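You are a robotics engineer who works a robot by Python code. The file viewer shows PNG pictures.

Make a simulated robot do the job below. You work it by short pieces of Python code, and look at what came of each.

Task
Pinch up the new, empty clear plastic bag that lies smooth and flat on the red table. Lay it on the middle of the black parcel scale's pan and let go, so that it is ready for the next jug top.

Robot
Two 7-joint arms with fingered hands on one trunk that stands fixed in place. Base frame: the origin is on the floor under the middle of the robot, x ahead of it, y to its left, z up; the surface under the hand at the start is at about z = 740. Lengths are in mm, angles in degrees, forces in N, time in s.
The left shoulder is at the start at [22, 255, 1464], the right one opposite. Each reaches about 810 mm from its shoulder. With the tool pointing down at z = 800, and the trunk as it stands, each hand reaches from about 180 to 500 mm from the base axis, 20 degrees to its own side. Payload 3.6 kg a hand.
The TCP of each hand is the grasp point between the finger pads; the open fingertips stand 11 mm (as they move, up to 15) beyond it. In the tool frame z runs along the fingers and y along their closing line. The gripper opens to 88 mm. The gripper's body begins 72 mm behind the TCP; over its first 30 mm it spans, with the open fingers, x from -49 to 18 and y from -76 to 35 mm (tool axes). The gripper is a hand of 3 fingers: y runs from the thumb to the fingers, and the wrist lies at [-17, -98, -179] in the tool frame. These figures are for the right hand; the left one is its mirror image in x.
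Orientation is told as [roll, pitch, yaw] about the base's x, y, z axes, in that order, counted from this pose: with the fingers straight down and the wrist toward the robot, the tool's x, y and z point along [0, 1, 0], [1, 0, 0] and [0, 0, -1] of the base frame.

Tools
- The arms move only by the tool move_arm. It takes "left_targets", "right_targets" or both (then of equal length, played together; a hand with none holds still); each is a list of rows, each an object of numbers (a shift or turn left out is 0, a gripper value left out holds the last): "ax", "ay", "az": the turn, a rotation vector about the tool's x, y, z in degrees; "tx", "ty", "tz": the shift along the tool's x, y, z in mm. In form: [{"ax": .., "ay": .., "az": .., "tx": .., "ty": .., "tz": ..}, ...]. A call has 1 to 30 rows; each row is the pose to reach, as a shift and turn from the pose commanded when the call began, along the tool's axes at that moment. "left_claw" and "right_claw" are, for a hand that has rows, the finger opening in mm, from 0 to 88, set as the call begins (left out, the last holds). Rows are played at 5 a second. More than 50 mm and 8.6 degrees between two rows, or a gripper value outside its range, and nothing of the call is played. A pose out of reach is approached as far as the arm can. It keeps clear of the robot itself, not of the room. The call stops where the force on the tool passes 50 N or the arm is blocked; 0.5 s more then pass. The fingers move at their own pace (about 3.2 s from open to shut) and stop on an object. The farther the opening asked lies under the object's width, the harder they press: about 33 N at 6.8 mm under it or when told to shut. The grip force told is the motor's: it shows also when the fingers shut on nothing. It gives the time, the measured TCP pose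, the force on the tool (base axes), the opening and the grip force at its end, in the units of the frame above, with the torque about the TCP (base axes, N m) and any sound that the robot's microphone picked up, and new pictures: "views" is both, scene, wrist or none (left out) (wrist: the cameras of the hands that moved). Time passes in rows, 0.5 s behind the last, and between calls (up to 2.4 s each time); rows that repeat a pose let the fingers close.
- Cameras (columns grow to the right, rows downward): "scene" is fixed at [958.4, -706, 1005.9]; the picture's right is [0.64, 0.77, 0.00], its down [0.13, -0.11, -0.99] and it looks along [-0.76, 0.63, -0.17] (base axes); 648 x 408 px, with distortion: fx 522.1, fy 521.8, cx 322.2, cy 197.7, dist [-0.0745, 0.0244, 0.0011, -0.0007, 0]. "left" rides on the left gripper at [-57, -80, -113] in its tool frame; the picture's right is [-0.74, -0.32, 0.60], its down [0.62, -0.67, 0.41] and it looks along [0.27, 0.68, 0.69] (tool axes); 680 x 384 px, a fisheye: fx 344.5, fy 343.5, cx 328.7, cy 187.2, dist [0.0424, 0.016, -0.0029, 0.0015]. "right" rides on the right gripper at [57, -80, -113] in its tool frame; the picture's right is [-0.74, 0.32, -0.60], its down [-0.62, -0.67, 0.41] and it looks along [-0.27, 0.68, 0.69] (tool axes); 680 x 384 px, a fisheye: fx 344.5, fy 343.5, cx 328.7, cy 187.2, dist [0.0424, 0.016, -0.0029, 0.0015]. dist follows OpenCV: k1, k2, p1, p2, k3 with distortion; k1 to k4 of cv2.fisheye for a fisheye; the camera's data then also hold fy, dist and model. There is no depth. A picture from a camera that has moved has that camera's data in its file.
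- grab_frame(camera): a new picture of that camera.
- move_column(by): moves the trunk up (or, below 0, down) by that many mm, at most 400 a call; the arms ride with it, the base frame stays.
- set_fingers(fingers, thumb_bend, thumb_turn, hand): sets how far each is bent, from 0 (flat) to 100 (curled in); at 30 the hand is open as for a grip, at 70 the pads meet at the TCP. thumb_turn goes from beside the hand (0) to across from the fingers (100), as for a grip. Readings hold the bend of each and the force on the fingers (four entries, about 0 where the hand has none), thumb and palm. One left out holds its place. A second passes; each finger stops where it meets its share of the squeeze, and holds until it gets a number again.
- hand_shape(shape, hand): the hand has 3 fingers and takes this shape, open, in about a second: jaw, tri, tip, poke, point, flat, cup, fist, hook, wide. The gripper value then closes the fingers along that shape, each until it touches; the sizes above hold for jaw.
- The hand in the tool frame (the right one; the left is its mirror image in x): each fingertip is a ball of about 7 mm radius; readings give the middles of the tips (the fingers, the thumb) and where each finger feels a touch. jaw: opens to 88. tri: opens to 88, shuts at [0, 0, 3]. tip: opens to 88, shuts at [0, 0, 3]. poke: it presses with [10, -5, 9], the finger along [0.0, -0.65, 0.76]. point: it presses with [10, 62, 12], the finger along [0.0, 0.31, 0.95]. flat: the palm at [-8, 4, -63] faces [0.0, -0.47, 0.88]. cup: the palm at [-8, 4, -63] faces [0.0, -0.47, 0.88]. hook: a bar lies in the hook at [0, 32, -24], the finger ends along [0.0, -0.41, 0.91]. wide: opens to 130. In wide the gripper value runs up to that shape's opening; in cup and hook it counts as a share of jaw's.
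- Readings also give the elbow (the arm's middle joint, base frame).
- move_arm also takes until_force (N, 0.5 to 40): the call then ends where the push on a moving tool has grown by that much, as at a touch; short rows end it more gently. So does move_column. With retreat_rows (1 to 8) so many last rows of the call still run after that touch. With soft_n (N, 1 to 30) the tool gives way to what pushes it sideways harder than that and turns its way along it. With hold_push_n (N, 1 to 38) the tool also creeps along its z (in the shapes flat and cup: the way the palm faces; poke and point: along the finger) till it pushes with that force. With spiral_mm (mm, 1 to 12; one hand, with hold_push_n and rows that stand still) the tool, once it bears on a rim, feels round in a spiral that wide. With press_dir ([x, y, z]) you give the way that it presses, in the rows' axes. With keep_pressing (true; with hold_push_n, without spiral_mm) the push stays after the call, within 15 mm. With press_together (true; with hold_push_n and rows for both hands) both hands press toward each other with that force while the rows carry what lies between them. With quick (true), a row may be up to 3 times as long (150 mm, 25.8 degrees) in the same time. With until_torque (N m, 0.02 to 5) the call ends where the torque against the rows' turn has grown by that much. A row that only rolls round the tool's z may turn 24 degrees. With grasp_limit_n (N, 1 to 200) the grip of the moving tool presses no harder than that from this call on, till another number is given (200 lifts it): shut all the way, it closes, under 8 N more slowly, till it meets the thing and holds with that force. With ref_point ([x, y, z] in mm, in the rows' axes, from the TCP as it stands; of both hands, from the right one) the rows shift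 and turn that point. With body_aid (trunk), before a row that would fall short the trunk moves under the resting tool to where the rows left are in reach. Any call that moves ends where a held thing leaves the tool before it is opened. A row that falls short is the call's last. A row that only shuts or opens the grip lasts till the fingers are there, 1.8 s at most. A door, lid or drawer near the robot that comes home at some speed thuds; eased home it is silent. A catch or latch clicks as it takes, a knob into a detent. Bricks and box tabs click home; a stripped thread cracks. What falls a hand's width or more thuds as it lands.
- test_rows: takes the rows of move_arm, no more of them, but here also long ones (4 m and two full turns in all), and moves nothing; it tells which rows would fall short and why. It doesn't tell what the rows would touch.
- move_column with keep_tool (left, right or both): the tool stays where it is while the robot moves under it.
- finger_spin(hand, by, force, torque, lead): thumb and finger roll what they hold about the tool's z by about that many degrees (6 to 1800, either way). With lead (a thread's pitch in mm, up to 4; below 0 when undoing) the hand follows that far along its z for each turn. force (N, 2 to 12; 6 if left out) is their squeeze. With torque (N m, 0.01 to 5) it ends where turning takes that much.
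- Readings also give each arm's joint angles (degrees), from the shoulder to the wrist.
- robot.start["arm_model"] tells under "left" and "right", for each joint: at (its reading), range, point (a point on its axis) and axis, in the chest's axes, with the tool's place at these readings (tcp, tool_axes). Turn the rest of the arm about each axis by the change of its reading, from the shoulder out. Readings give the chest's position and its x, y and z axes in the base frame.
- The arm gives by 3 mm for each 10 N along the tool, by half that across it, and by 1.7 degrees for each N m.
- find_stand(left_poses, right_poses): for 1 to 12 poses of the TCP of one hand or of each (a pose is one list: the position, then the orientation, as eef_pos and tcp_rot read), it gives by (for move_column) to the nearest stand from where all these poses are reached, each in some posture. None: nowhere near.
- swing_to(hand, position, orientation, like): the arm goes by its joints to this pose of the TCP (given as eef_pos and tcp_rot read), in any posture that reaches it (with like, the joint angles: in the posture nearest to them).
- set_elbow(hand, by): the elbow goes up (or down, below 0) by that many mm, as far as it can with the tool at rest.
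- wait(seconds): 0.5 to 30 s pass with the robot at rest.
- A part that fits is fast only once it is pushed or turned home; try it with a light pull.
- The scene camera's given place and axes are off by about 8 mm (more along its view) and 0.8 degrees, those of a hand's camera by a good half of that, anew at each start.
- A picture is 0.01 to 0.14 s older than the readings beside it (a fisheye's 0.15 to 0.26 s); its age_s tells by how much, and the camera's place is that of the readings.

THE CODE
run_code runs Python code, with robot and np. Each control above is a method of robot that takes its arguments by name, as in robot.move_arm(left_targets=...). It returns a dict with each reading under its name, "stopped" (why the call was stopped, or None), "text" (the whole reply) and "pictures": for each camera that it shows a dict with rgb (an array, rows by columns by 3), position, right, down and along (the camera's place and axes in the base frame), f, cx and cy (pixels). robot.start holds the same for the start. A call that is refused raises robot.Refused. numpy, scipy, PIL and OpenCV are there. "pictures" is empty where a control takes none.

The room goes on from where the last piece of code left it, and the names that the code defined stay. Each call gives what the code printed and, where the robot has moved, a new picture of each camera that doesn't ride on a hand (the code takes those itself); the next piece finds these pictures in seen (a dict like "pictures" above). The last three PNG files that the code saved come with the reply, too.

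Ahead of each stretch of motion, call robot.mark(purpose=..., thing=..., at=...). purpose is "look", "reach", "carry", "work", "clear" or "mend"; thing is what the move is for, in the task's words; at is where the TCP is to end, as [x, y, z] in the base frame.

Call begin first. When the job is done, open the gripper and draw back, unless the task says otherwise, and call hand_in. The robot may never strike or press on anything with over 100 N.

Request:
begin()

```text
The code runs in /workdir/runs/start0.
t: 0.0
left_eef_pos: [284.6, -34.7, 1010.6]
left_tcp_rot: [0.2, 0.1, 0.0]
left_force: [-0.1, 0.3, -0.1]
left_moment: [-0.01, 0.0, 0.02]
left_finger_gap: 88.0
left_finger_force: 0.1
left_shape: jaw
left_bend: [30.0, 30.0, 97.0]
left_finger forces: [0.0, 0.0, 0.2, 0.0, 0.0, 0.0]
left_fingertips: [[-10.9, 50.8, 3.2], [10.5, 51.9, 3.4], [-0.1, -50.2, 1.5]]
left_joint angles: [18.3, 7.1, -77.1, 103.0, -16.9, -91.7, 76.1]
left_elbow: [127.9, 264.5, 1169.9]
right_eef_pos: [323.5, -334.0, 1009.1]
right_tcp_rot: [-0.1, 0.0, 0.1]
right_force: [-0.2, 0.1, -0.4]
right_moment: [-0.02, -0.04, 0.02]
right_finger_gap: 88.0
right_finger_force: 0.0
right_shape: jaw
right_bend: [30.0, 30.0, 97.0]
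right_finger forces: [0.0, 0.0, 0.1, 0.0, 0.0, 0.0]
right_fingertips: [[10.1, 51.0, 2.4], [-9.5, 51.5, 3.1], [0.1, -51.0, 0.8]]
right_joint angles: [-22.4, 39.0, -7.0, 119.2, 15.2, -53.8, 28.7]
right_elbow: [-43.1, -449.8, 1227.9]
trunk travel left (down, up): [-606.0, 152.0]
chest position: [3.8, -1.9, 1463.1]
chest axes: [[1.0, 0.0002, -0.0065], [-0.0002, 1.0, 0.001], [0.0065, -0.001, 1.0]]
at 0 s; pictures: scene
```

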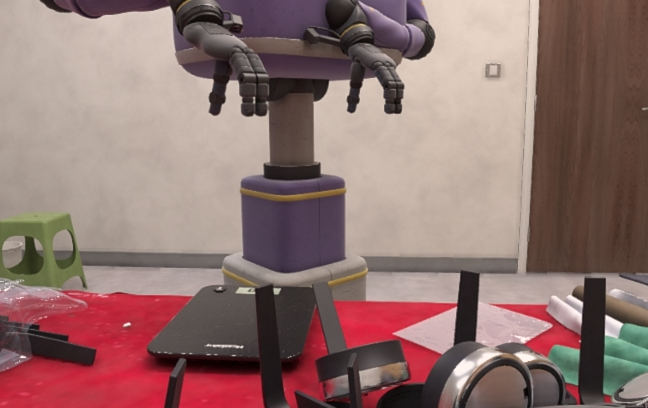

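```python
from PIL import Image
import cv2
P={}
for c in ['scene','left','right']:
    r=robot.grab_frame(camera=c)
    p=r['pictures'][c]; P[c]=p
    print(c,{k:(v if k!='rgb' else v.shape) for k,v in p.items()})
    Image.fromarray(p['rgb']).resize((p['rgb'].shape[1]*2,p['rgb'].shape[0]*2),Image.LANCZOS).save(f'{c}0.png')
print(robot.start.keys())
print(robot.start['arm_model'])
```

```text
scene {'position': array([ 958.4, -706. , 1005.9]), 'right': array([0.6367, 0.7711, 0.    ]), 'down': array([ 0.1328, -0.1096, -0.9851]), 'along': array([-0.7596,  0.6272, -0.1722]), 'f': 522.1, 'cx': 322.2, 'cy': 197.7, 'fy': 521.8, 'dist': array([-0.0745,  0.0244,  0.0011, -0.0007,  0.    ]), 'model': 'radial', 'age_s': 0.125, 'rgb': (408, 648, 3)}
left {'position': array([ 205.3,  -92.6, 1123.4]), 'right': array([-0.3194, -0.7341, -0.5993]), 'down': array([-0.6661,  0.6237, -0.4089]), 'along': array([ 0.674 ,  0.2685, -0.6882]), 'f': 344.5, 'cx': 328.7, 'cy': 187.2, 'fy': 343.5, 'dist': array([ 0.0424,  0.016 , -0.0029,  0.0015]), 'model': 'fisheye', 'age_s': 0.167, 'rgb': (384, 680, 3)}
right {'position': array([ 243.4, -276.4, 1121.6]), 'right': array([ 0.3218, -0.7339,  0.5982]), 'down': array([-0.6641, -0.6252, -0.4099]), 'along': array([ 0.6749, -0.2654, -0.6886]), 'f': 344.5, 'cx': 328.7, 'cy': 187.2, 'fy': 343.5, 'dist': array([ 0.0424,  0.016 , -0.0029,  0.0015]), 'model': 'fisheye', 'age_s': 0.198, 'rgb': (384, 680, 3)}
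dict_keys(['stopped', 'text', 't', 'left_eef_pos', 'left_tcp_rot', 'left_force', 'left_moment', 'left_finger_gap', 'left_finger_force', 'left_shape', 'left_bend', 'left_finger forces', 'left_fingertips', 'left_joint angles', 'left_elbow', 'right_eef_pos', 'right_tcp_rot', 'right_force', 'right_moment', 'right_finger_gap', 'right_finger_force', 'right_shape', 'right_bend', 'right_finger forces', 'right_fingertips', 'right_joint angles', 'right_elbow', 'trunk travel left (down, up)', 'chest position', 'chest axes', 'pictures', 'arm_model'])
{'left': {'at': [18.34, 7.05, -77.12, 102.97, -16.92, -91.74, 76.1], 'range': [[-66.0, 170.0], [-23.0, 147.0], [-147.0, 147.0], [2.0, 144.0], [-164.0, 164.0], [-115.0, 115.0], [-172.0, 172.0]], 'point': [[18.2, 188.0, 0.6], [18.2, 256.1, 0.6], [47.6, 267.5, -87.6], [123.3, 265.9, -294.5], [149.7, 173.6, -305.9], [183.5, -16.4, -272.5], [216.9, -16.4, -316.2]], 'axis': [[0.0, -1.0, 0.001], [0.9488, 0.0003, 0.3158], [-0.3134, -0.1218, 0.9418], [-0.9163, -0.2216, -0.3336], [-0.1726, 0.9702, -0.1703], [-0.7715, -0.2406, -0.5889], [-0.6068, 0.0003, 0.7948]], 'slides': [False, False, False, False, False, False, False], 'tcp': [282.5, -33.2, -450.8], 'tool_axes': [[-0.0002, 1.0, -0.0005], [1.0, 0.0002, 0.0063], [0.0063, -0.0005, -1.0]]}, 'right': {'at': [-22.38, 39.0, -6.96, 119.22, 15.18, -53.84, 28.74], 'range': [[-66.0, 170.0], [-23.0, 147.0], [-147.0, 147.0], [2.0, 144.0], [-164.0, 164.0], [-115.0, 115.0], [-172.0, 172.0]], 'point': [[18.2, -185.1, 1.0], [18.2, -253.2, 1.1], [-9.4, -312.1, -66.2], [-47.9, -447.0, -236.1], [42.1, -425.8, -264.4], [222.3, -349.6, -272.3], [255.7, -349.6, -316.0]], 'axis': [[0.0, -1.0, 0.001], [-0.9251, 0.0004, 0.3797], [-0.2951, -0.6301, -0.7183], [0.3492, -0.7709, 0.5327], [0.9202, 0.3893, -0.04], [0.3833,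 -0.876, 0.2929], [0.6068, -0.0003, -0.7949]], 'slides': [False, False, False, False, False, False, False], 'tcp': [321.2, -333.0, -450.6], 'tool_axes': [[-0.0012, 1.0, -0.0012], [1.0, 0.0012, 0.0062], [0.0062, -0.0012, -1.0]]}}
at 0 s; pictures: scene0.png, left0.png, right0.png
```

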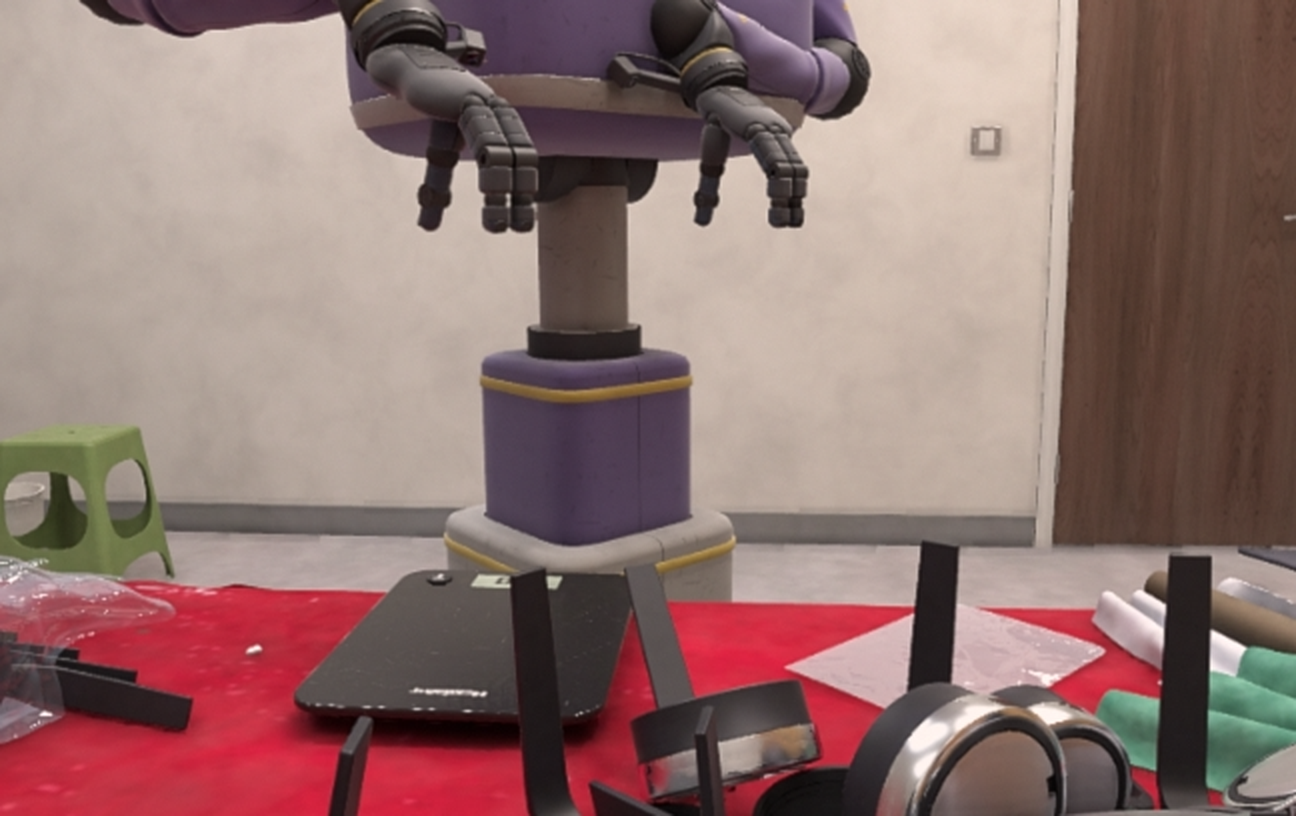

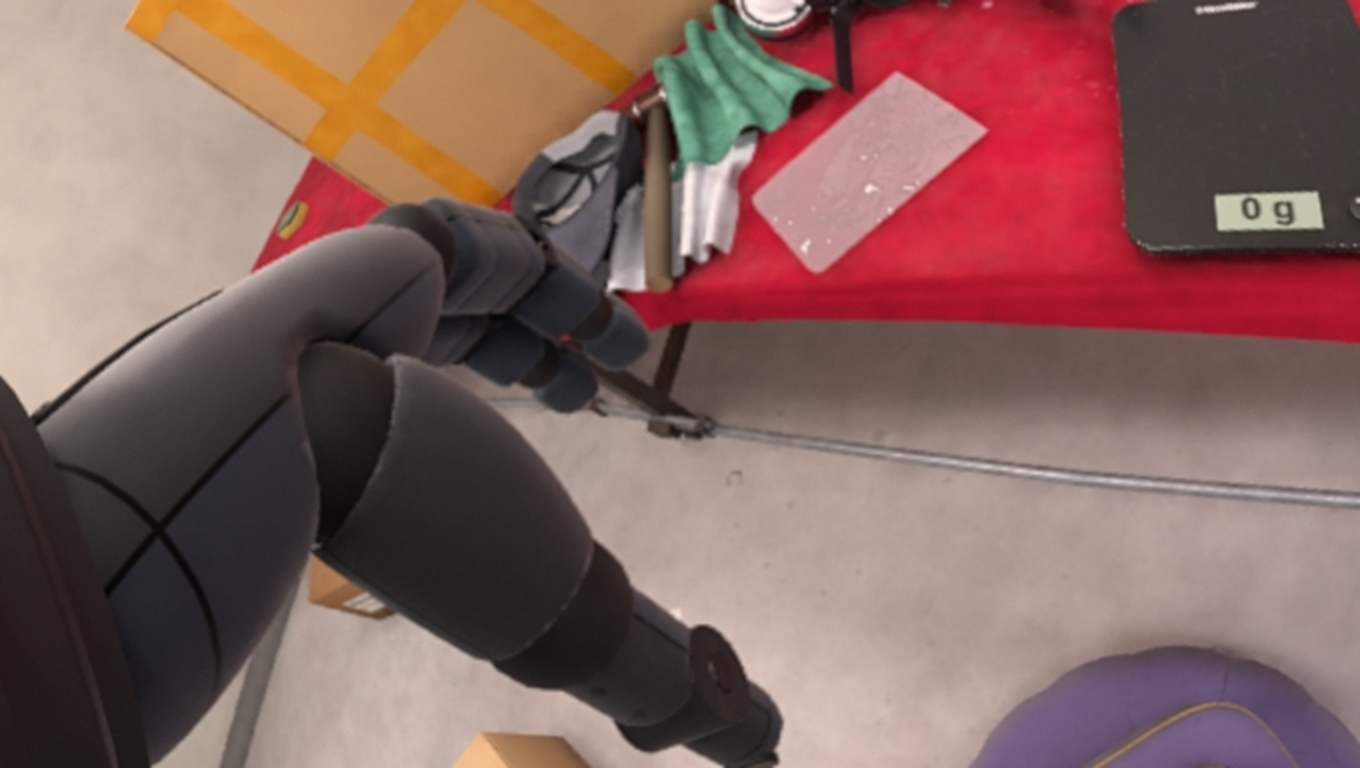

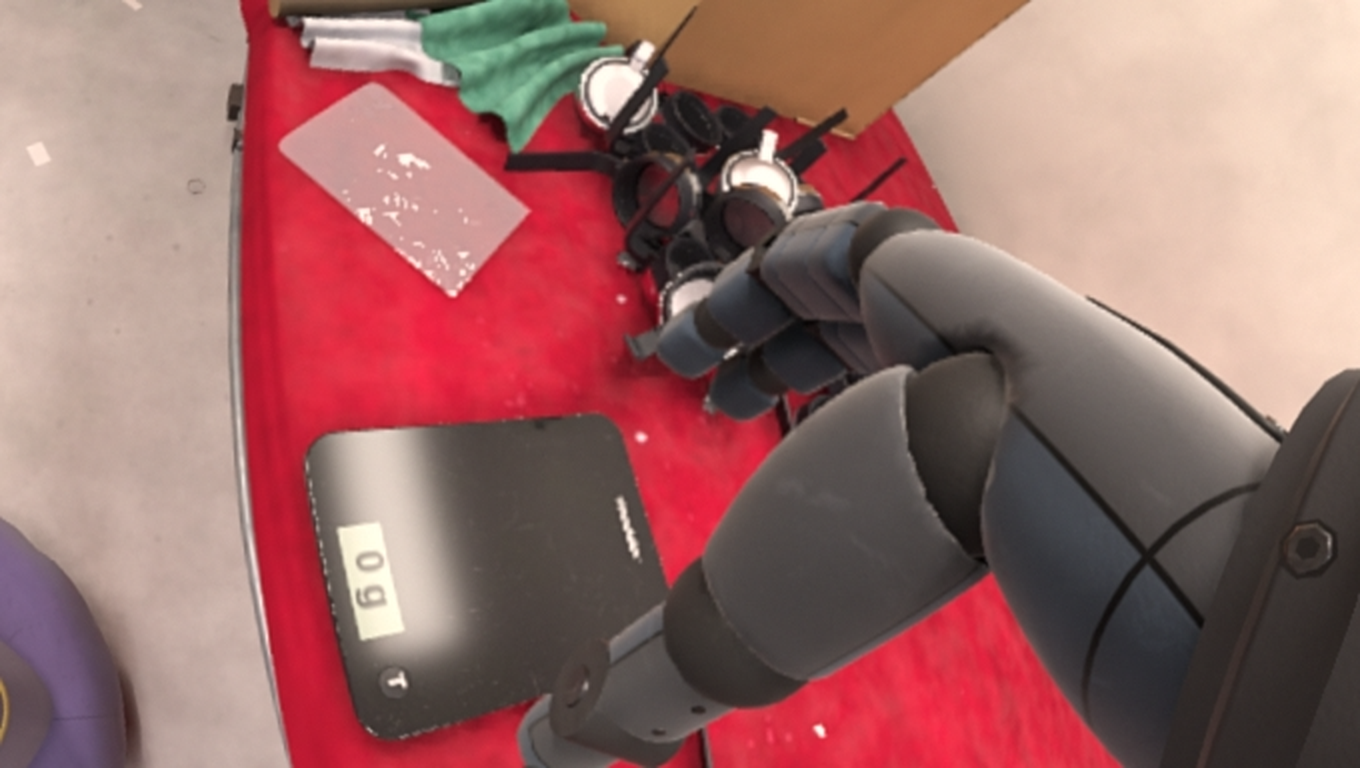

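```python
def K(p): return np.array([[p['f'],0,p['cx']],[0,p['fy'],p['cy']],[0,0,1.]])
def Rm(p): return np.array([p['right'],p['down'],p['along']])
def ray(p,u,v):
    pt=np.array([[[u,v]]],float)
    if p['model']=='fisheye': n=cv2.fisheye.undistortPoints(pt,K(p),np.array(p['dist'],float))
    else: n=cv2.undistortPoints(pt,K(p),np.array(p['dist'],float))
    d=Rm(p).T@np.array([n[0,0,0],n[0,0,1],1]); return d/np.linalg.norm(d)
def hit(p,u,v,z):
    d=ray(p,u,v); o=np.array(p['position']); return o+d*(z-o[2])/d[2]
def proj(p,X):
    X=np.atleast_2d(np.array(X,float)); c=(X-np.array(p['position']))@Rm(p).T
    k=p['dist']
    if p['model']=='fisheye':
        r=np.hypot(c[:,0],c[:,1]); th=np.arctan2(r,c[:,2])
        td=th*(1+k[0]*th**2+k[1]*th**4+k[2]*th**6+k[3]*th**8)
        x=c[:,0]/np.maximum(r,1e-9)*td; y=c[:,1]/np.maximum(r,1e-9)*td
    else:
        a=c[:,0]/c[:,2]; b=c[:,1]/c[:,2]; r2=a*a+b*b
        s=1+k[0]*r2+k[1]*r2**2+k[4]*r2**3
        x=a*s+2*k[2]*a*b+k[3]*(r2+2*a*a); y=b*s+k[2]*(r2+2*b*b)+2*k[3]*a*b
    return np.stack([p['f']*x+p['cx'],p['fy']*y+p['cy']],1)
def tri(obs):
    A=np.zeros((3,3));b=np.zeros(3)
    for p,u,v in obs:
        d=ray(p,u,v);M=np.eye(3)-np.outer(d,d);A+=M;b+=M@np.array(p['position'])
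    X=np.linalg.solve(A,b)
    return X,[np.round(proj(p,X)[0]-[u,v],1) for p,u,v in obs]
def ortho(p,z,x0=150,x1=700,y0=-550,y1=250,s=1.5):
    xs=np.arange(x1,x0,-1/s); ys=np.arange(y1,y0,-1/s)
    Y,X=np.meshgrid(ys,xs)
    uv=proj(p,np.stack([X.ravel(),Y.ravel(),np.full(X.size,z)],1)).astype(np.float32)
    im=cv2.remap(p['rgb'],uv[:,0].reshape(X.shape),uv[:,1].reshape(X.shape),cv2.INTER_CUBIC).copy()
    for x in range(int(np.ceil(x0/50)*50),x1,50):
        r=int((x1-x)*s); cv2.line(im,(0,r),(12,r),(255,255,0),1); cv2.putText(im,str(x),(14,r+4),0,0.4,(255,255,0),1)
        for y in range(int(np.ceil(y0/50)*50),y1,50): cv2.circle(im,(int((y1-y)*s),r),1,(0,255,255),-1)
    for y in range(int(np.ceil(y0/50)*50),y1,50):
        c=int((y1-y)*s); cv2.putText(im,str(y),(c-12,12),0,0.4,(255,255,0),1)
    return im
np.set_printoptions(precision=1,suppress=True)
def h(u,v): return ((u+.5)/2-.5,(v+.5)/2-.5)
S,L,R=P['scene'],P['left'],P['right']
for n,s,l,r in [('A',(786,667),(988,130),(453,298)),('B',None,(897,70),(531,211)),('C',(1106,651),(751,198),(374,81)),('D',(960,603),(817,274),(277,146))]:
    obs=[(L,*h(*l)),(R,*h(*r))]+([(S,*h(*s))] if s else [])
    print(n,tri(obs),[hit(*o,740) for o in obs])
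for n,s,l,r in [('disp1',(560,575),(1218,230),(338,527)),('disp2',(558,589),(1215,194),(379,522)),('disp3',(471,588),(1319,192),(403,631)),('disp4',(478,574),(1324,229),(361,640))]:
    obs=[(L,*h(*l)),(R,*h(*r))]+([(S,*h(*s))] if s else [])
    print(n,tri(obs))
Image.fromarray(ortho(L,740)).save('oL.png');Image.fromarray(ortho(R,740)).save('oR.png')
```

```text
A (array([ 554.3, -261.8,  734.5]), [array([1. , 1.9]), array([ 1.7, -1.7]), array([-0.6, -0.1])]) [array([ 553.5, -261.1,  740. ]), array([ 545.5, -261.8,  740. ]), array([ 563.2, -270.5,  740. ])]
B (array([ 669.8, -261.4,  740.2]), [array([1.2, 1. ]), array([ 0.9, -1.4])]) [array([ 674.3, -262. ,  740. ]), array([ 666. , -261.9,  740. ])]
C (array([672.1, -90.5, 735.2]), [array([0.8, 1.6]), array([ 1.6, -0.9]), array([-0.1, -0.3])]) [array([671. , -91.4, 740. ]), array([662.7, -92.9, 740. ]), array([ 677.8, -102.4,  740. ])]
D (array([559.2, -89.6, 732.1]), [array([-0.5,  1.6]), array([ 2. , -2.3]), array([-2.4,  1.1])]) [array([553.9, -91.8, 740. ]), array([547.3, -94.8, 740. ]), array([ 570.4, -101.2,  740. ])]
disp1 (array([ 366.4, -294.2,  749.8]), [array([1.6, 2.1]), array([ 2.5, -0.4]), array([ 1.3, -0.5])])
disp2 (array([ 384.8, -311.2,  748.8]), [array([0.7, 3.2]), array([ 3. , -1.3]), array([-0.1, -0.8])])
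disp3 (array([ 340.7, -355.3,  747.3]), [array([0.1, 3.3]), array([ 3.1, -1. ]), array([-0.1, -0.9])])
disp4 (array([ 322.8, -337.7,  748.2]), [array([1. , 2.4]), array([ 2.7, -0.7]), array([ 0.6, -0.5])])
at 0 s; pictures: oL.png, oR.png
```

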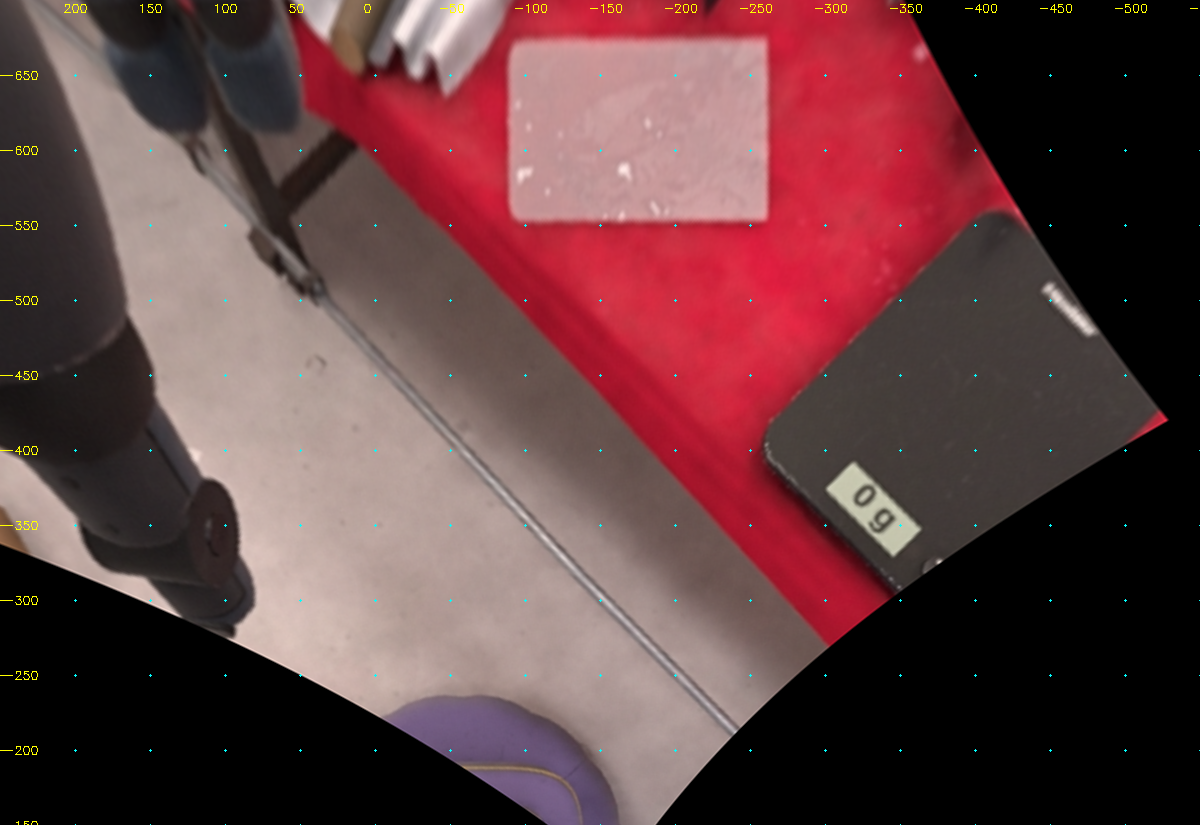

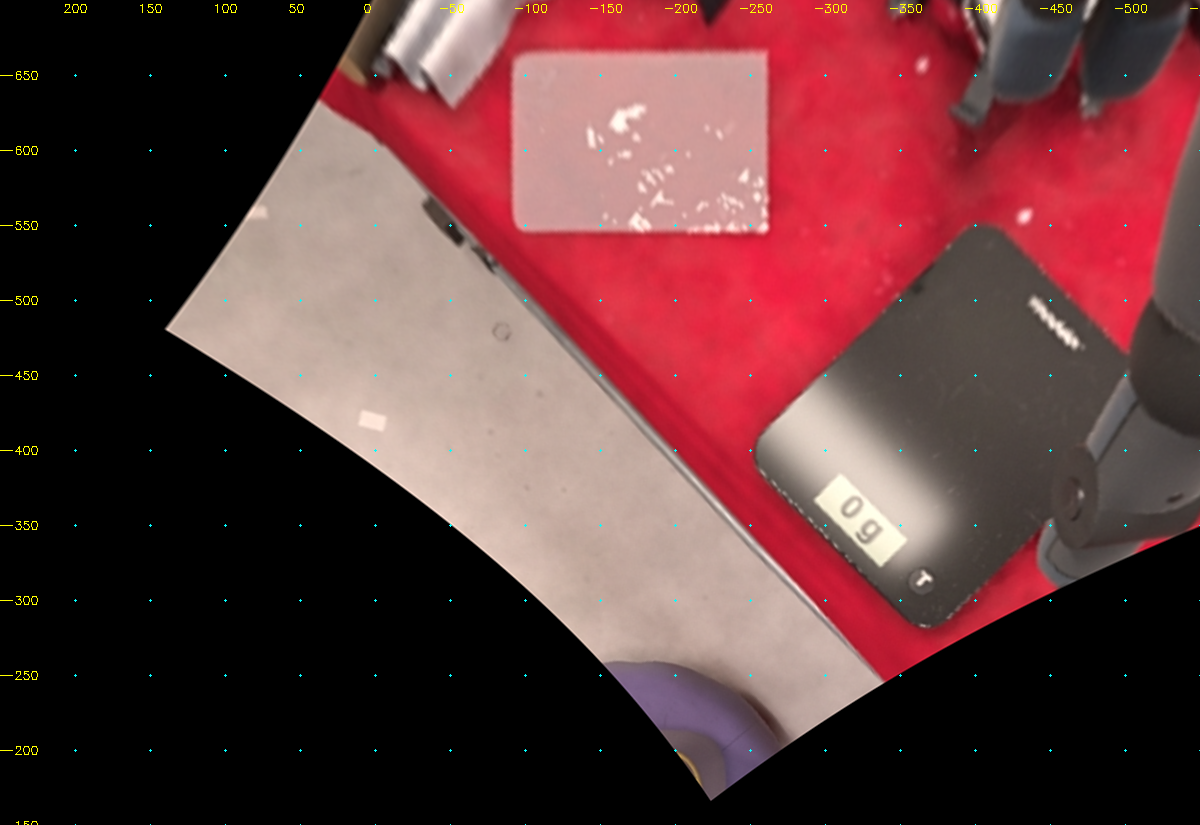

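```python
Image.fromarray(np.hstack([ortho(L,752,230,620,-580,-200,2),ortho(R,752,230,620,-580,-200,2),ortho(S,752,230,620,-580,-200,2)])).save('a.png')
Image.fromarray(np.hstack([ortho(L,738,450,900,-500,50,1.5),ortho(R,738,450,900,-500,50,1.5)])).save('b.png')
Image.fromarray(S['rgb'][250:408,120:648]).resize((528*3,158*3),Image.LANCZOS).save('c.png')
print('handle tip',tri([(L,*h(846,91)),(R,*h(507,162))]),tri([(L,*h(846,91)),(R,*h(507,162)),(S,*h(940,543))]))
print(tri([(R,*h(630,345)),(S,*h(640,567))]))
for yaw in [0,-30,-45,-60,-90,30,45,90]:
    try: print(yaw, robot.find_stand(right_poses=[[611,-177,748,0,0,yaw],[611,-177,850,0,0,yaw],[420,-390,770,0,0,yaw+45]])['text'])
    except Exception as e: print(yaw,e)
```

```text
handle tip (array([ 694.6, -218.5,  740.6]), [array([0.7, 0.6]), array([ 0.5, -0.7])]) (array([ 618.9, -210.7,  808.1]), [array([ 4.1, -8.2]), array([ -7.8, -10.4]), array([-5. ,  8.6])])
(array([ 544. , -367.2,  819.1]), [array([0., 0.]), array([ 0.1, -0. ])])
0 by: -400.0
-30 by: -400.0
-45 by: -400.0
-60 by: -400.0
-90 by: -400.0
30 by: -400.0
45 by: -400.0
90 by: -500.0
at 0 s; pictures: scene, b.png, c.png
```

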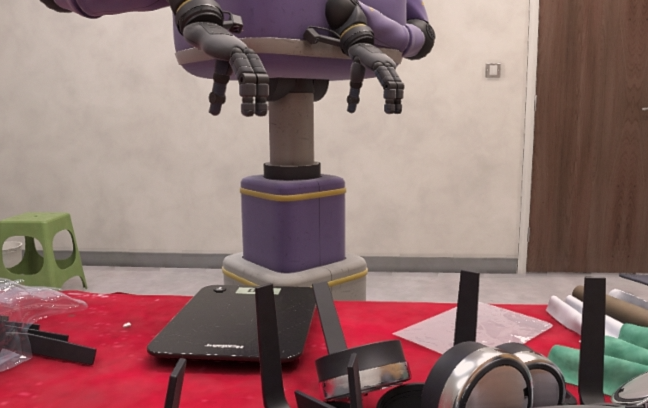

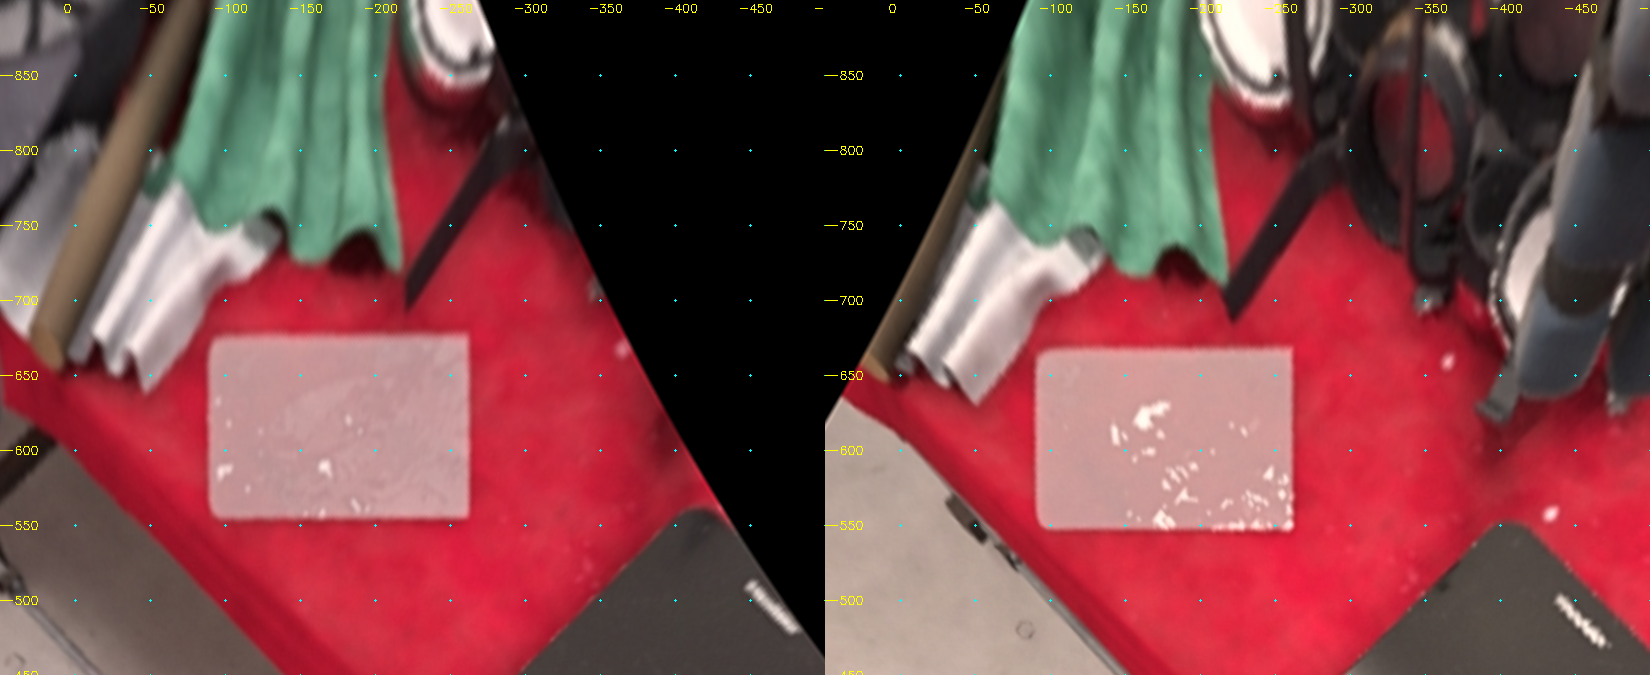

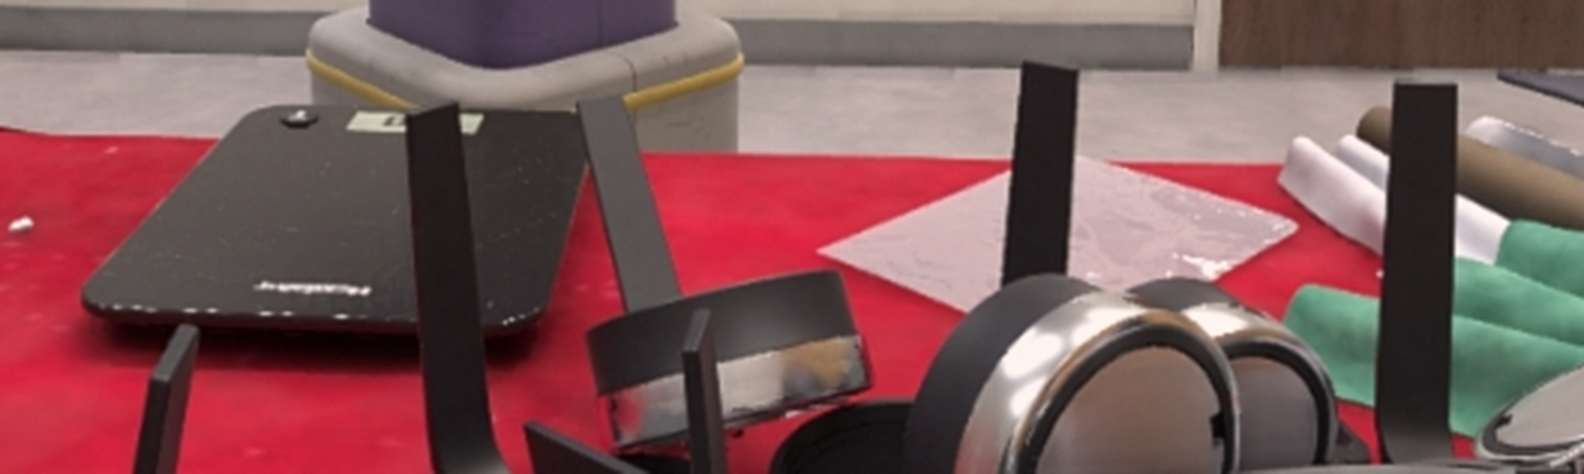

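View /workdir/runs/start0/a.png

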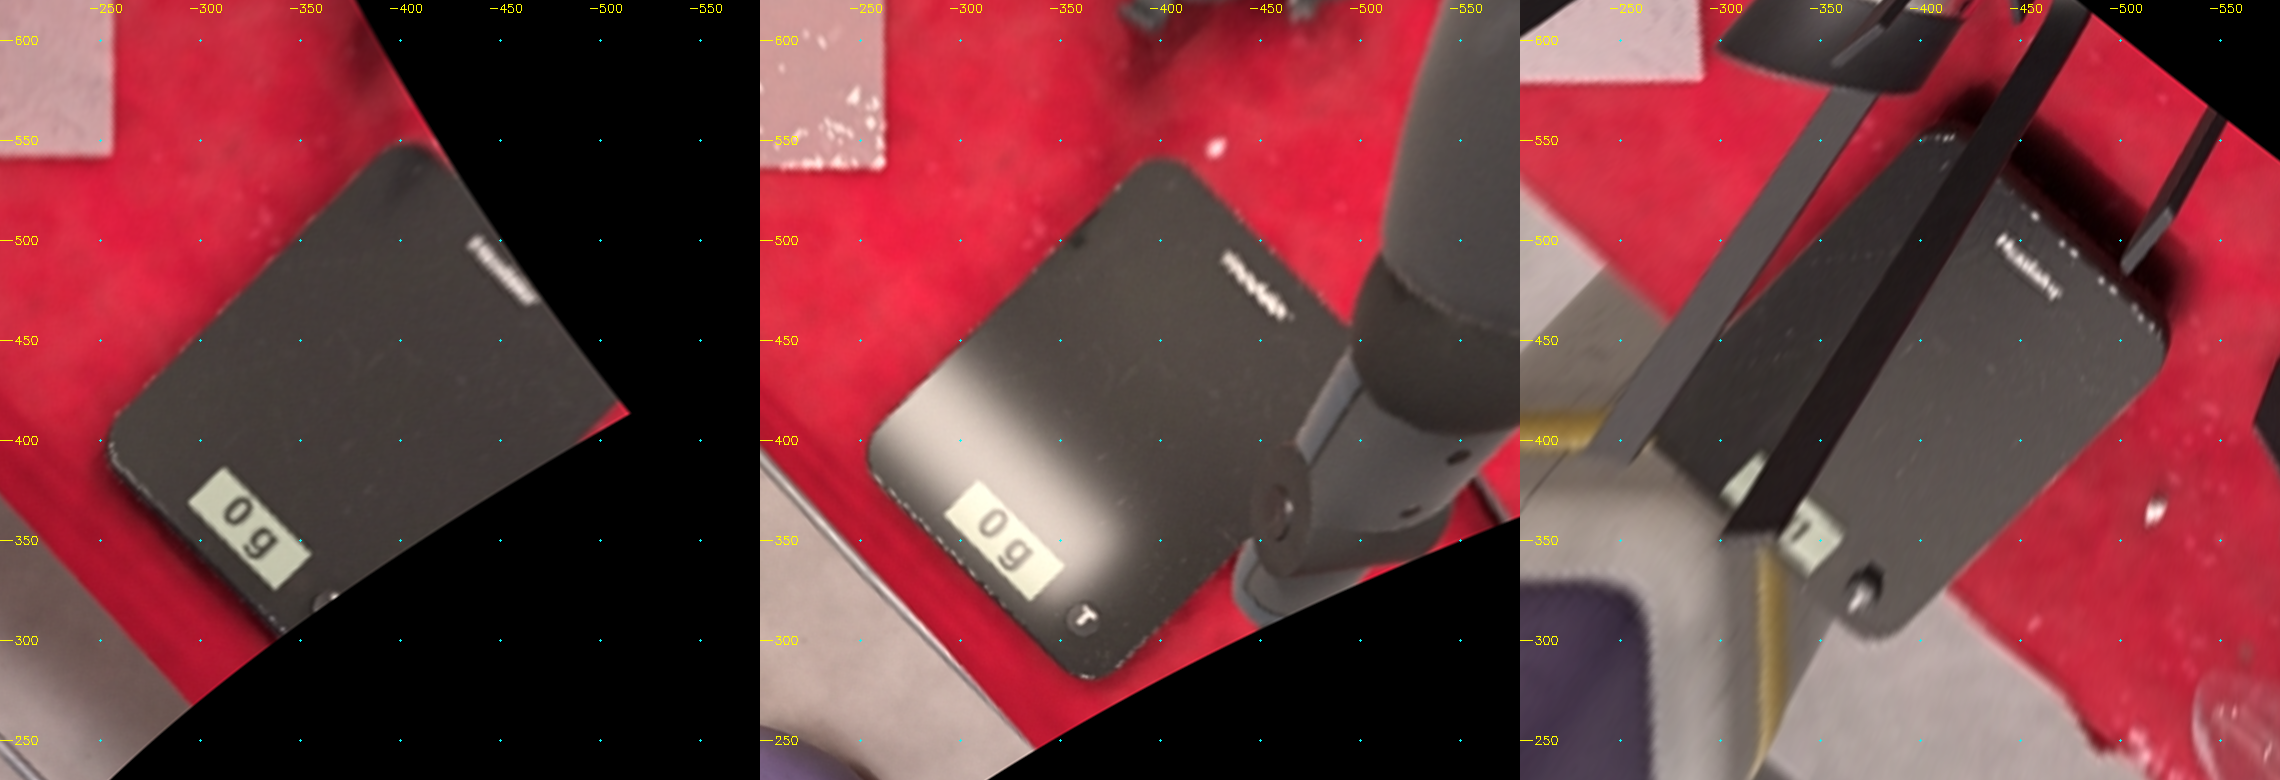

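```python
from scipy.spatial.transform import Rotation as Ro, Slerp
from scipy.optimize import least_squares
R0=np.array([[0,1,0],[1,0,0],[0,0,-1.]]).T
def Rt(rpy): return Ro.from_euler('xyz',rpy,degrees=True).as_matrix()@R0
def rows(p0,r0,poses):
    A=Rt(r0);out=[]
    for p,r in poses:
        t=A.T@(np.array(p,float)-np.array(p0,float)); a=Ro.from_matrix(A.T@Rt(r)).as_rotvec(degrees=True)
        out.append(dict(tx=float(t[0]),ty=float(t[1]),tz=float(t[2]),ax=float(a[0]),ay=float(a[1]),az=float(a[2])))
    return out
def line(p0,r0,p1,r1,n,ease=True):
    o=[]
    for i in range(1,n+1):
        s=i/n
        if ease: s=s*s*(3-2*s)
        o.append((np.array(p0,float)*(1-s)+np.array(p1,float)*s,np.array(r0,float)*(1-s)+np.array(r1,float)*s))
    return o
p0=robot.start['right_eef_pos'];r0=robot.start['right_tcp_rot']
for z in [1060,1030,1009,990,970,950]:
    print(z,robot.test_rows(right_targets=rows(p0,r0,line(p0,r0,[611,-177,z],[0,0,0],12)))['text'])
M=robot.start['arm_model']['right']
def fk(q):
    T=np.eye(3);t=np.zeros(3)
    for i in range(7):
        a=np.array(M['axis'][i]);a/=np.linalg.norm(a);c=np.array(M['point'][i])
        Q=Ro.from_rotvec(a*np.radians(q[i]-M['at'][i])).as_matrix()
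        t=t+T@(c-Q@c);T=T@Q
    return T@np.array(M['tcp'])+t, T@np.array(M['tool_axes']).T
C=np.array(robot.start['chest axes']).T;cp=np.array(robot.start['chest position'])
lo,hi=np.array(M['range']).T
def ik(p,r,d,q0):
    pc=C.T@(np.array(p)-cp+[0,0,d]);Rc=C.T@Rt(r)
    def f(q):
        a,B=fk(q);return np.r_[a-pc,3*Ro.from_matrix(B.T@Rc).as_rotvec(degrees=True),0.02*(q-q0)]
    s=least_squares(f,q0,bounds=(lo,hi));return s.x,np.abs(s.fun[:6]).max()
for d in [220,250,280,320,400]:
    q,e=ik([611,-177,748],[0,0,0],d,np.array(M['at']));q2,e2=ik([418,-390,765],[0,0,45],d,q)
    print(d,q,round(e,1),q2,round(e2,1))
```

```text
1060 every row is in reach
right fingertips at the last pose, as now bent (base frame): [[661.0, -167.0, 1059.0], [661.0, -187.0, 1059.0], [559.0, -177.0, 1061.0]]
1030 every row is in reach
right fingertips at the last pose, as now bent (base frame): [[661.0, -167.0, 1029.0], [661.0, -187.0, 1029.0], [559.0, -177.0, 1031.0]]
1009 every row is in reach
right fingertips at the last pose, as now bent (base frame): [[661.0, -167.0, 1008.0], [661.0, -187.0, 1008.0], [559.0, -177.0, 1010.0]]
990 every row is in reach
right fingertips at the last pose, as now bent (base frame): [[661.0, -167.0, 989.0], [661.0, -187.0, 989.0], [559.0, -177.0, 991.0]]
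970 every row is in reach
right fingertips at the last pose, as now bent (base frame): [[661.0, -167.0, 969.0], [661.0, -187.0, 969.0], [559.0, -177.0, 971.0]]
950 every row is in reach
right fingertips at the last pose, as now bent (base frame): [[661.0, -167.0, 949.0], [661.0, -187.0, 949.0], [559.0, -177.0, 951.0]]
220 [ 41.    0.7 -22.2  36.9   3.1 -40.1  19.8] 0.0 [  6.2  32.9   0.   78.7  64.  -64.7 -59.2] 0.0
250 [ 38.8   2.7 -22.7  47.9   4.1 -48.3  19.9] 0.0 [  5.5  34.    2.1  84.4  63.2 -68.6 -55.1] 0.0
280 [ 38.    4.2 -22.9  55.8   5.  -55.   20. ] 0.0 [  5.4  34.6   4.6  89.4  62.5 -73.1 -51.6] 0.0
320 [ 38.4   5.6 -23.1  63.8   6.3 -62.7  20.2] 0.0 [  6.4  34.5   8.1  95.1  61.6 -79.7 -47.8] 0.0
400 [ 42.1   7.5 -23.   74.4   9.  -76.   20.4] 0.0 [ 12.2  33.3  14.2 103.1  60.7 -94.2 -41.4] 0.0
at 0 s; pictures: scene
```

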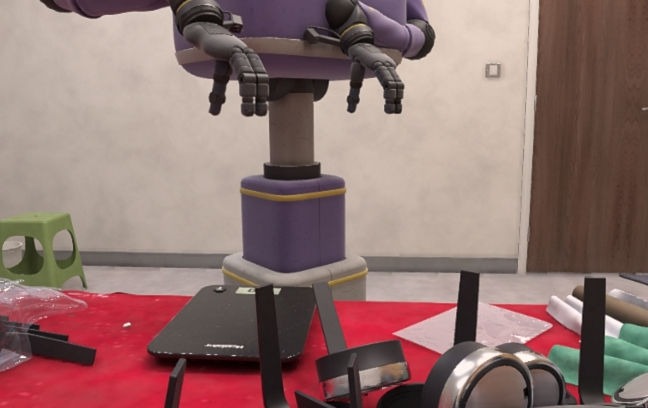

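```python
def show(r,keys=('t','stopped','right_eef_pos','right_tcp_rot','right_force','right_moment','right_finger_gap','right_finger_force','right_bend','right_finger forces','right_fingertips','right_joint angles','left_eef_pos')):
    for k in keys: print(k,r.get(k))
def save(p,n,s=2): Image.fromarray(p['rgb']).resize((p['rgb'].shape[1]*s,p['rgb'].shape[0]*s),Image.LANCZOS).save(n)
robot.mark(purpose='reach',thing='clear plastic bag',at=[611,-177,750])
r=robot.move_arm(right_targets=rows(p0,r0,line(p0,r0,[611,-177,1015],[0,0,0],11)),right_claw=50,views='wrist')
show(r); W1=r['pictures']['right']; save(W1,'w1.png')
if r['stopped'] is None:
    r=robot.move_column(by=-220); print(r['text'])
    W2=robot.grab_frame(camera='right')['pictures']['right']; save(W2,'w2.png')
    L2=robot.grab_frame(camera='left')['pictures']['left']; save(L2,'l2.png')
```

```text
t 3.4
stopped None
right_eef_pos [609.8, -177.8, 1017.1]
right_tcp_rot [0.0, 0.0, 0.1]
right_force [0.3, -0.1, -0.9]
right_moment [0.0, 0.07, -0.03]
right_finger_gap 48.2
right_finger_force 0.1
right_bend [47.0, 49.0, 100.0]
right_finger forces [0.0, 0.0, 0.0, 0.0, 0.0, 0.0]
right_fingertips [[10.5, 31.8, 3.7], [-9.4, 31.7, 4.4], [-0.6, -32.9, 2.8]]
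right_joint angles [38.9, 7.5, -30.5, 55.3, 9.1, -53.2, 25.0]
left_eef_pos [284.6, -34.2, 1010.4]
t: 6.6
left_eef_pos: [280.2, -34.2, 775.7]
left_tcp_rot: [0.0, 3.0, 0.0]
left_force: [-0.3, 0.1, -0.6]
left_moment: [-0.03, 0.02, 0.02]
left_finger_gap: 88.0
left_finger_force: 0.1
left_shape: jaw
left_bend: [30.0, 30.0, 97.0]
left_finger forces: [0.0, 0.0, 0.0, 0.1, 0.0, 0.1]
left_fingertips: [[-10.9, 50.8, 3.2], [10.5, 51.9, 3.4], [-0.1, -50.2, 1.5]]
left_joint angles: [22.8, 8.1, -82.0, 103.8, -14.2, -93.5, 80.9]
left_elbow: [152.6, 270.2, 950.2]
right_eef_pos: [609.5, -176.4, 796.9]
right_tcp_rot: [-0.1, 0.0, 0.1]
right_force: [0.3, 0.6, -0.4]
right_moment: [0.03, 0.01, 0.0]
right_finger_gap: 48.2
right_finger_force: 0.0
right_shape: jaw
right_bend: [47.0, 49.0, 100.0]
right_finger forces: [0.1, 0.1, 0.1, 0.0, 0.0, 0.0]
right_fingertips: [[10.5, 31.8, 3.7], [-9.4, 31.7, 4.4], [-0.6, -32.9, 2.8]]
right_joint angles: [34.5, 3.7, -19.0, 65.5, 1.7, -58.1, 18.4]
right_elbow: [228.1, -265.2, 987.5]
trunk travel left (down, up): [-386.0, 372.0]
chest position: [29.9, 0.1, 1244.0]
chest axes: [[0.9973, 0.0, -0.0732], [0.0, 1.0, 0.0003], [0.0732, -0.0003, 0.9973]]
at 7 s; pictures: scene, w1.png, w2.png, l2.png
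```

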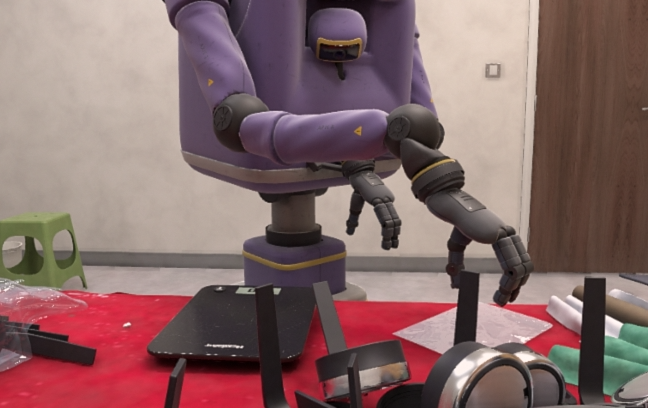

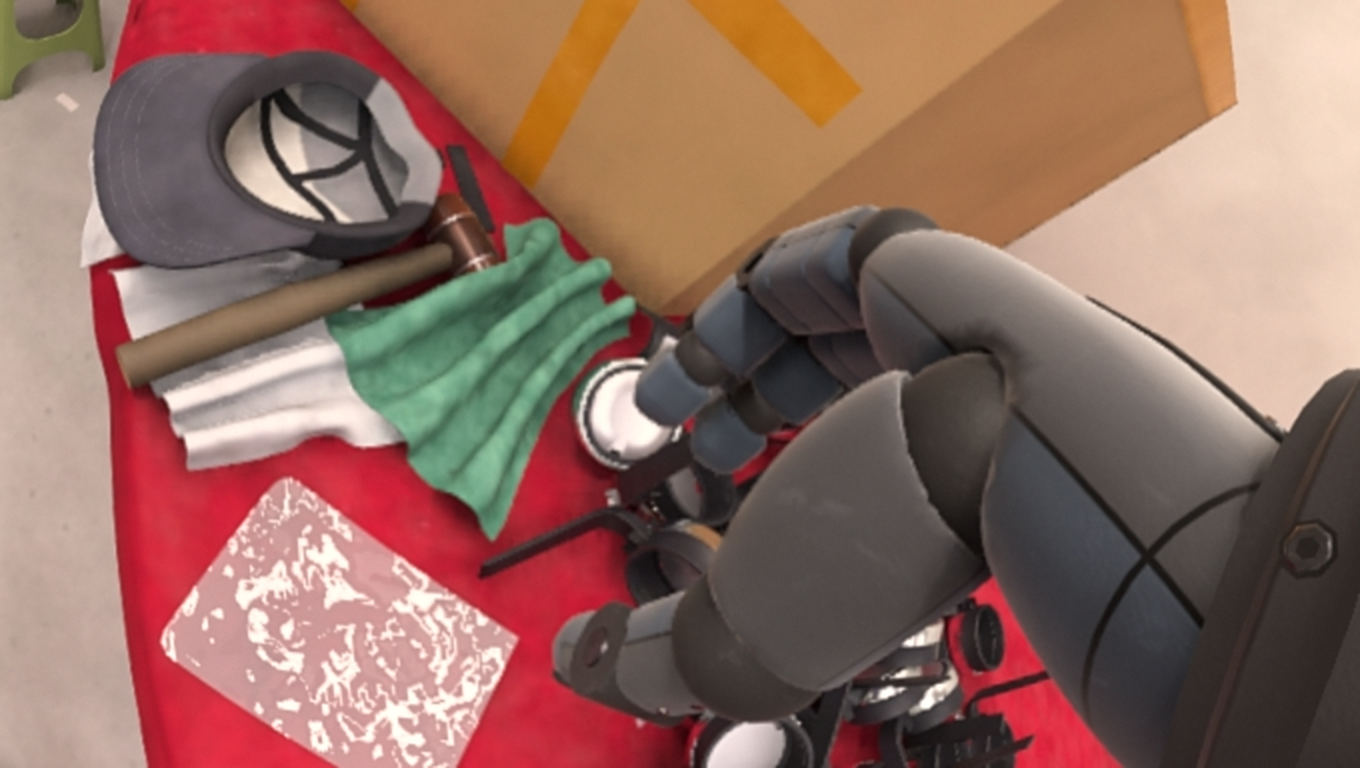

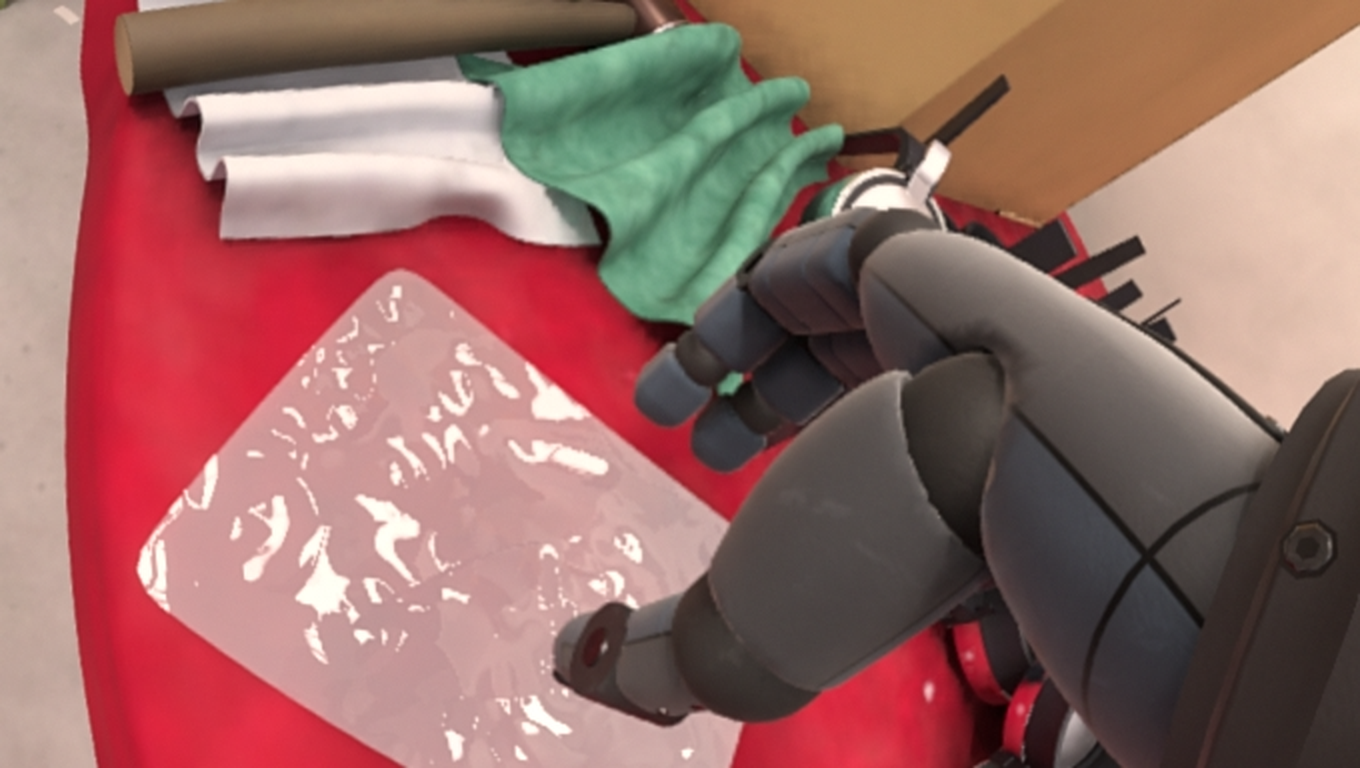

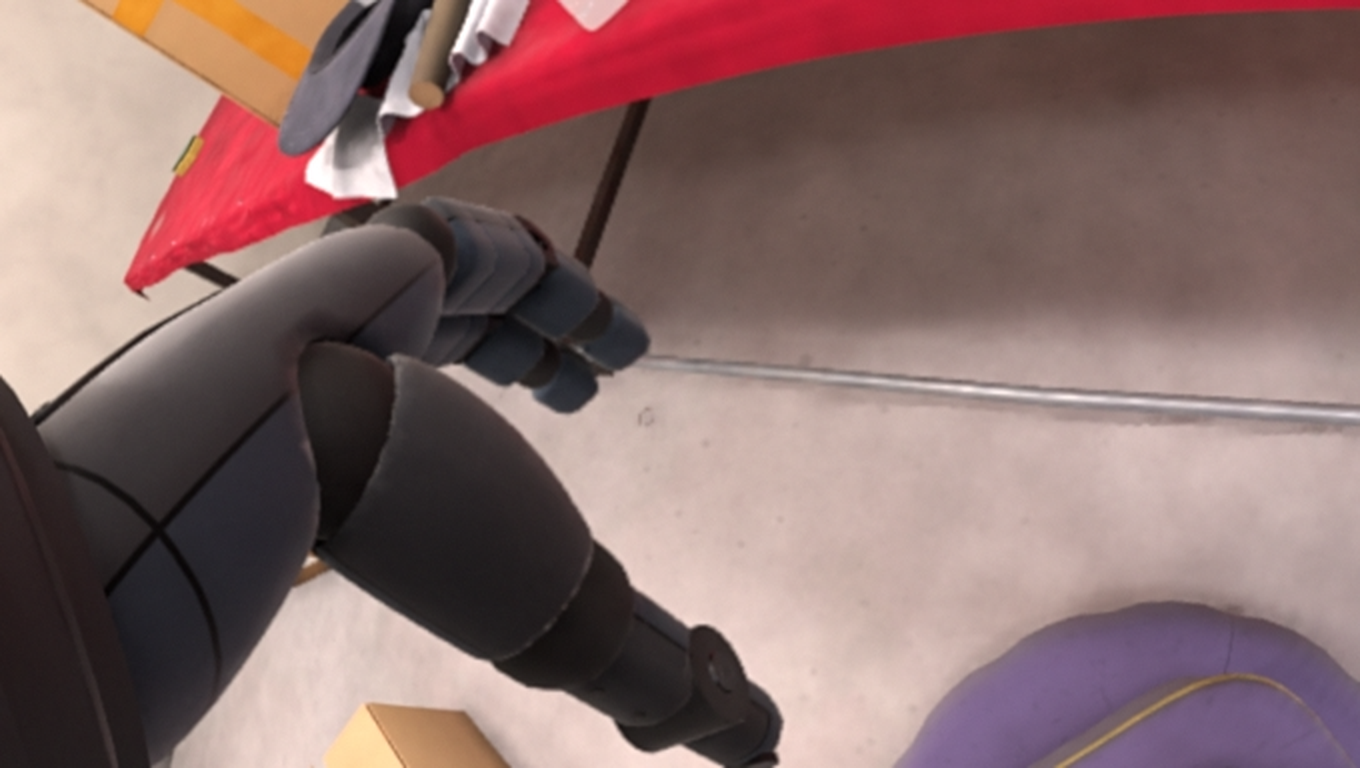

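```python
print('C',tri([(R,*h(374,81)),(W1,*h(287,473)),(W2,*h(400,260))]))
print('D',tri([(R,*h(277,146)),(W1,*h(156,645)),(W2,*h(126,572))]))
print('B',tri([(R,*h(531,211)),(W1,*h(520,637))]))
print('strap',tri([(R,*h(507,162)),(W1,*h(480,572))]))
Image.fromarray(np.hstack([ortho(p,738,500,730,-300,-50,2.4) for p in (R,W1,W2)])).save('a.png')
```

```text
C (array([663.3, -92.8, 739.4]), [array([0.1, 0.1]), array([-0.2,  0.1]), array([ 0.1, -0.4])])
D (array([545.9, -93.6, 740.8]), [array([-1.1, -0.4]), array([1.7, 0.2]), array([0.1, 0.1])])
B (array([ 663.7, -261.5,  741.6]), [array([-0.4, -0. ]), array([0.5, 0. ])])
strap (array([ 682.6, -218.9,  747.7]), [array([-0.8, -0.1]), array([1.2, 0. ])])
at 7 s; pictures: a.png
```

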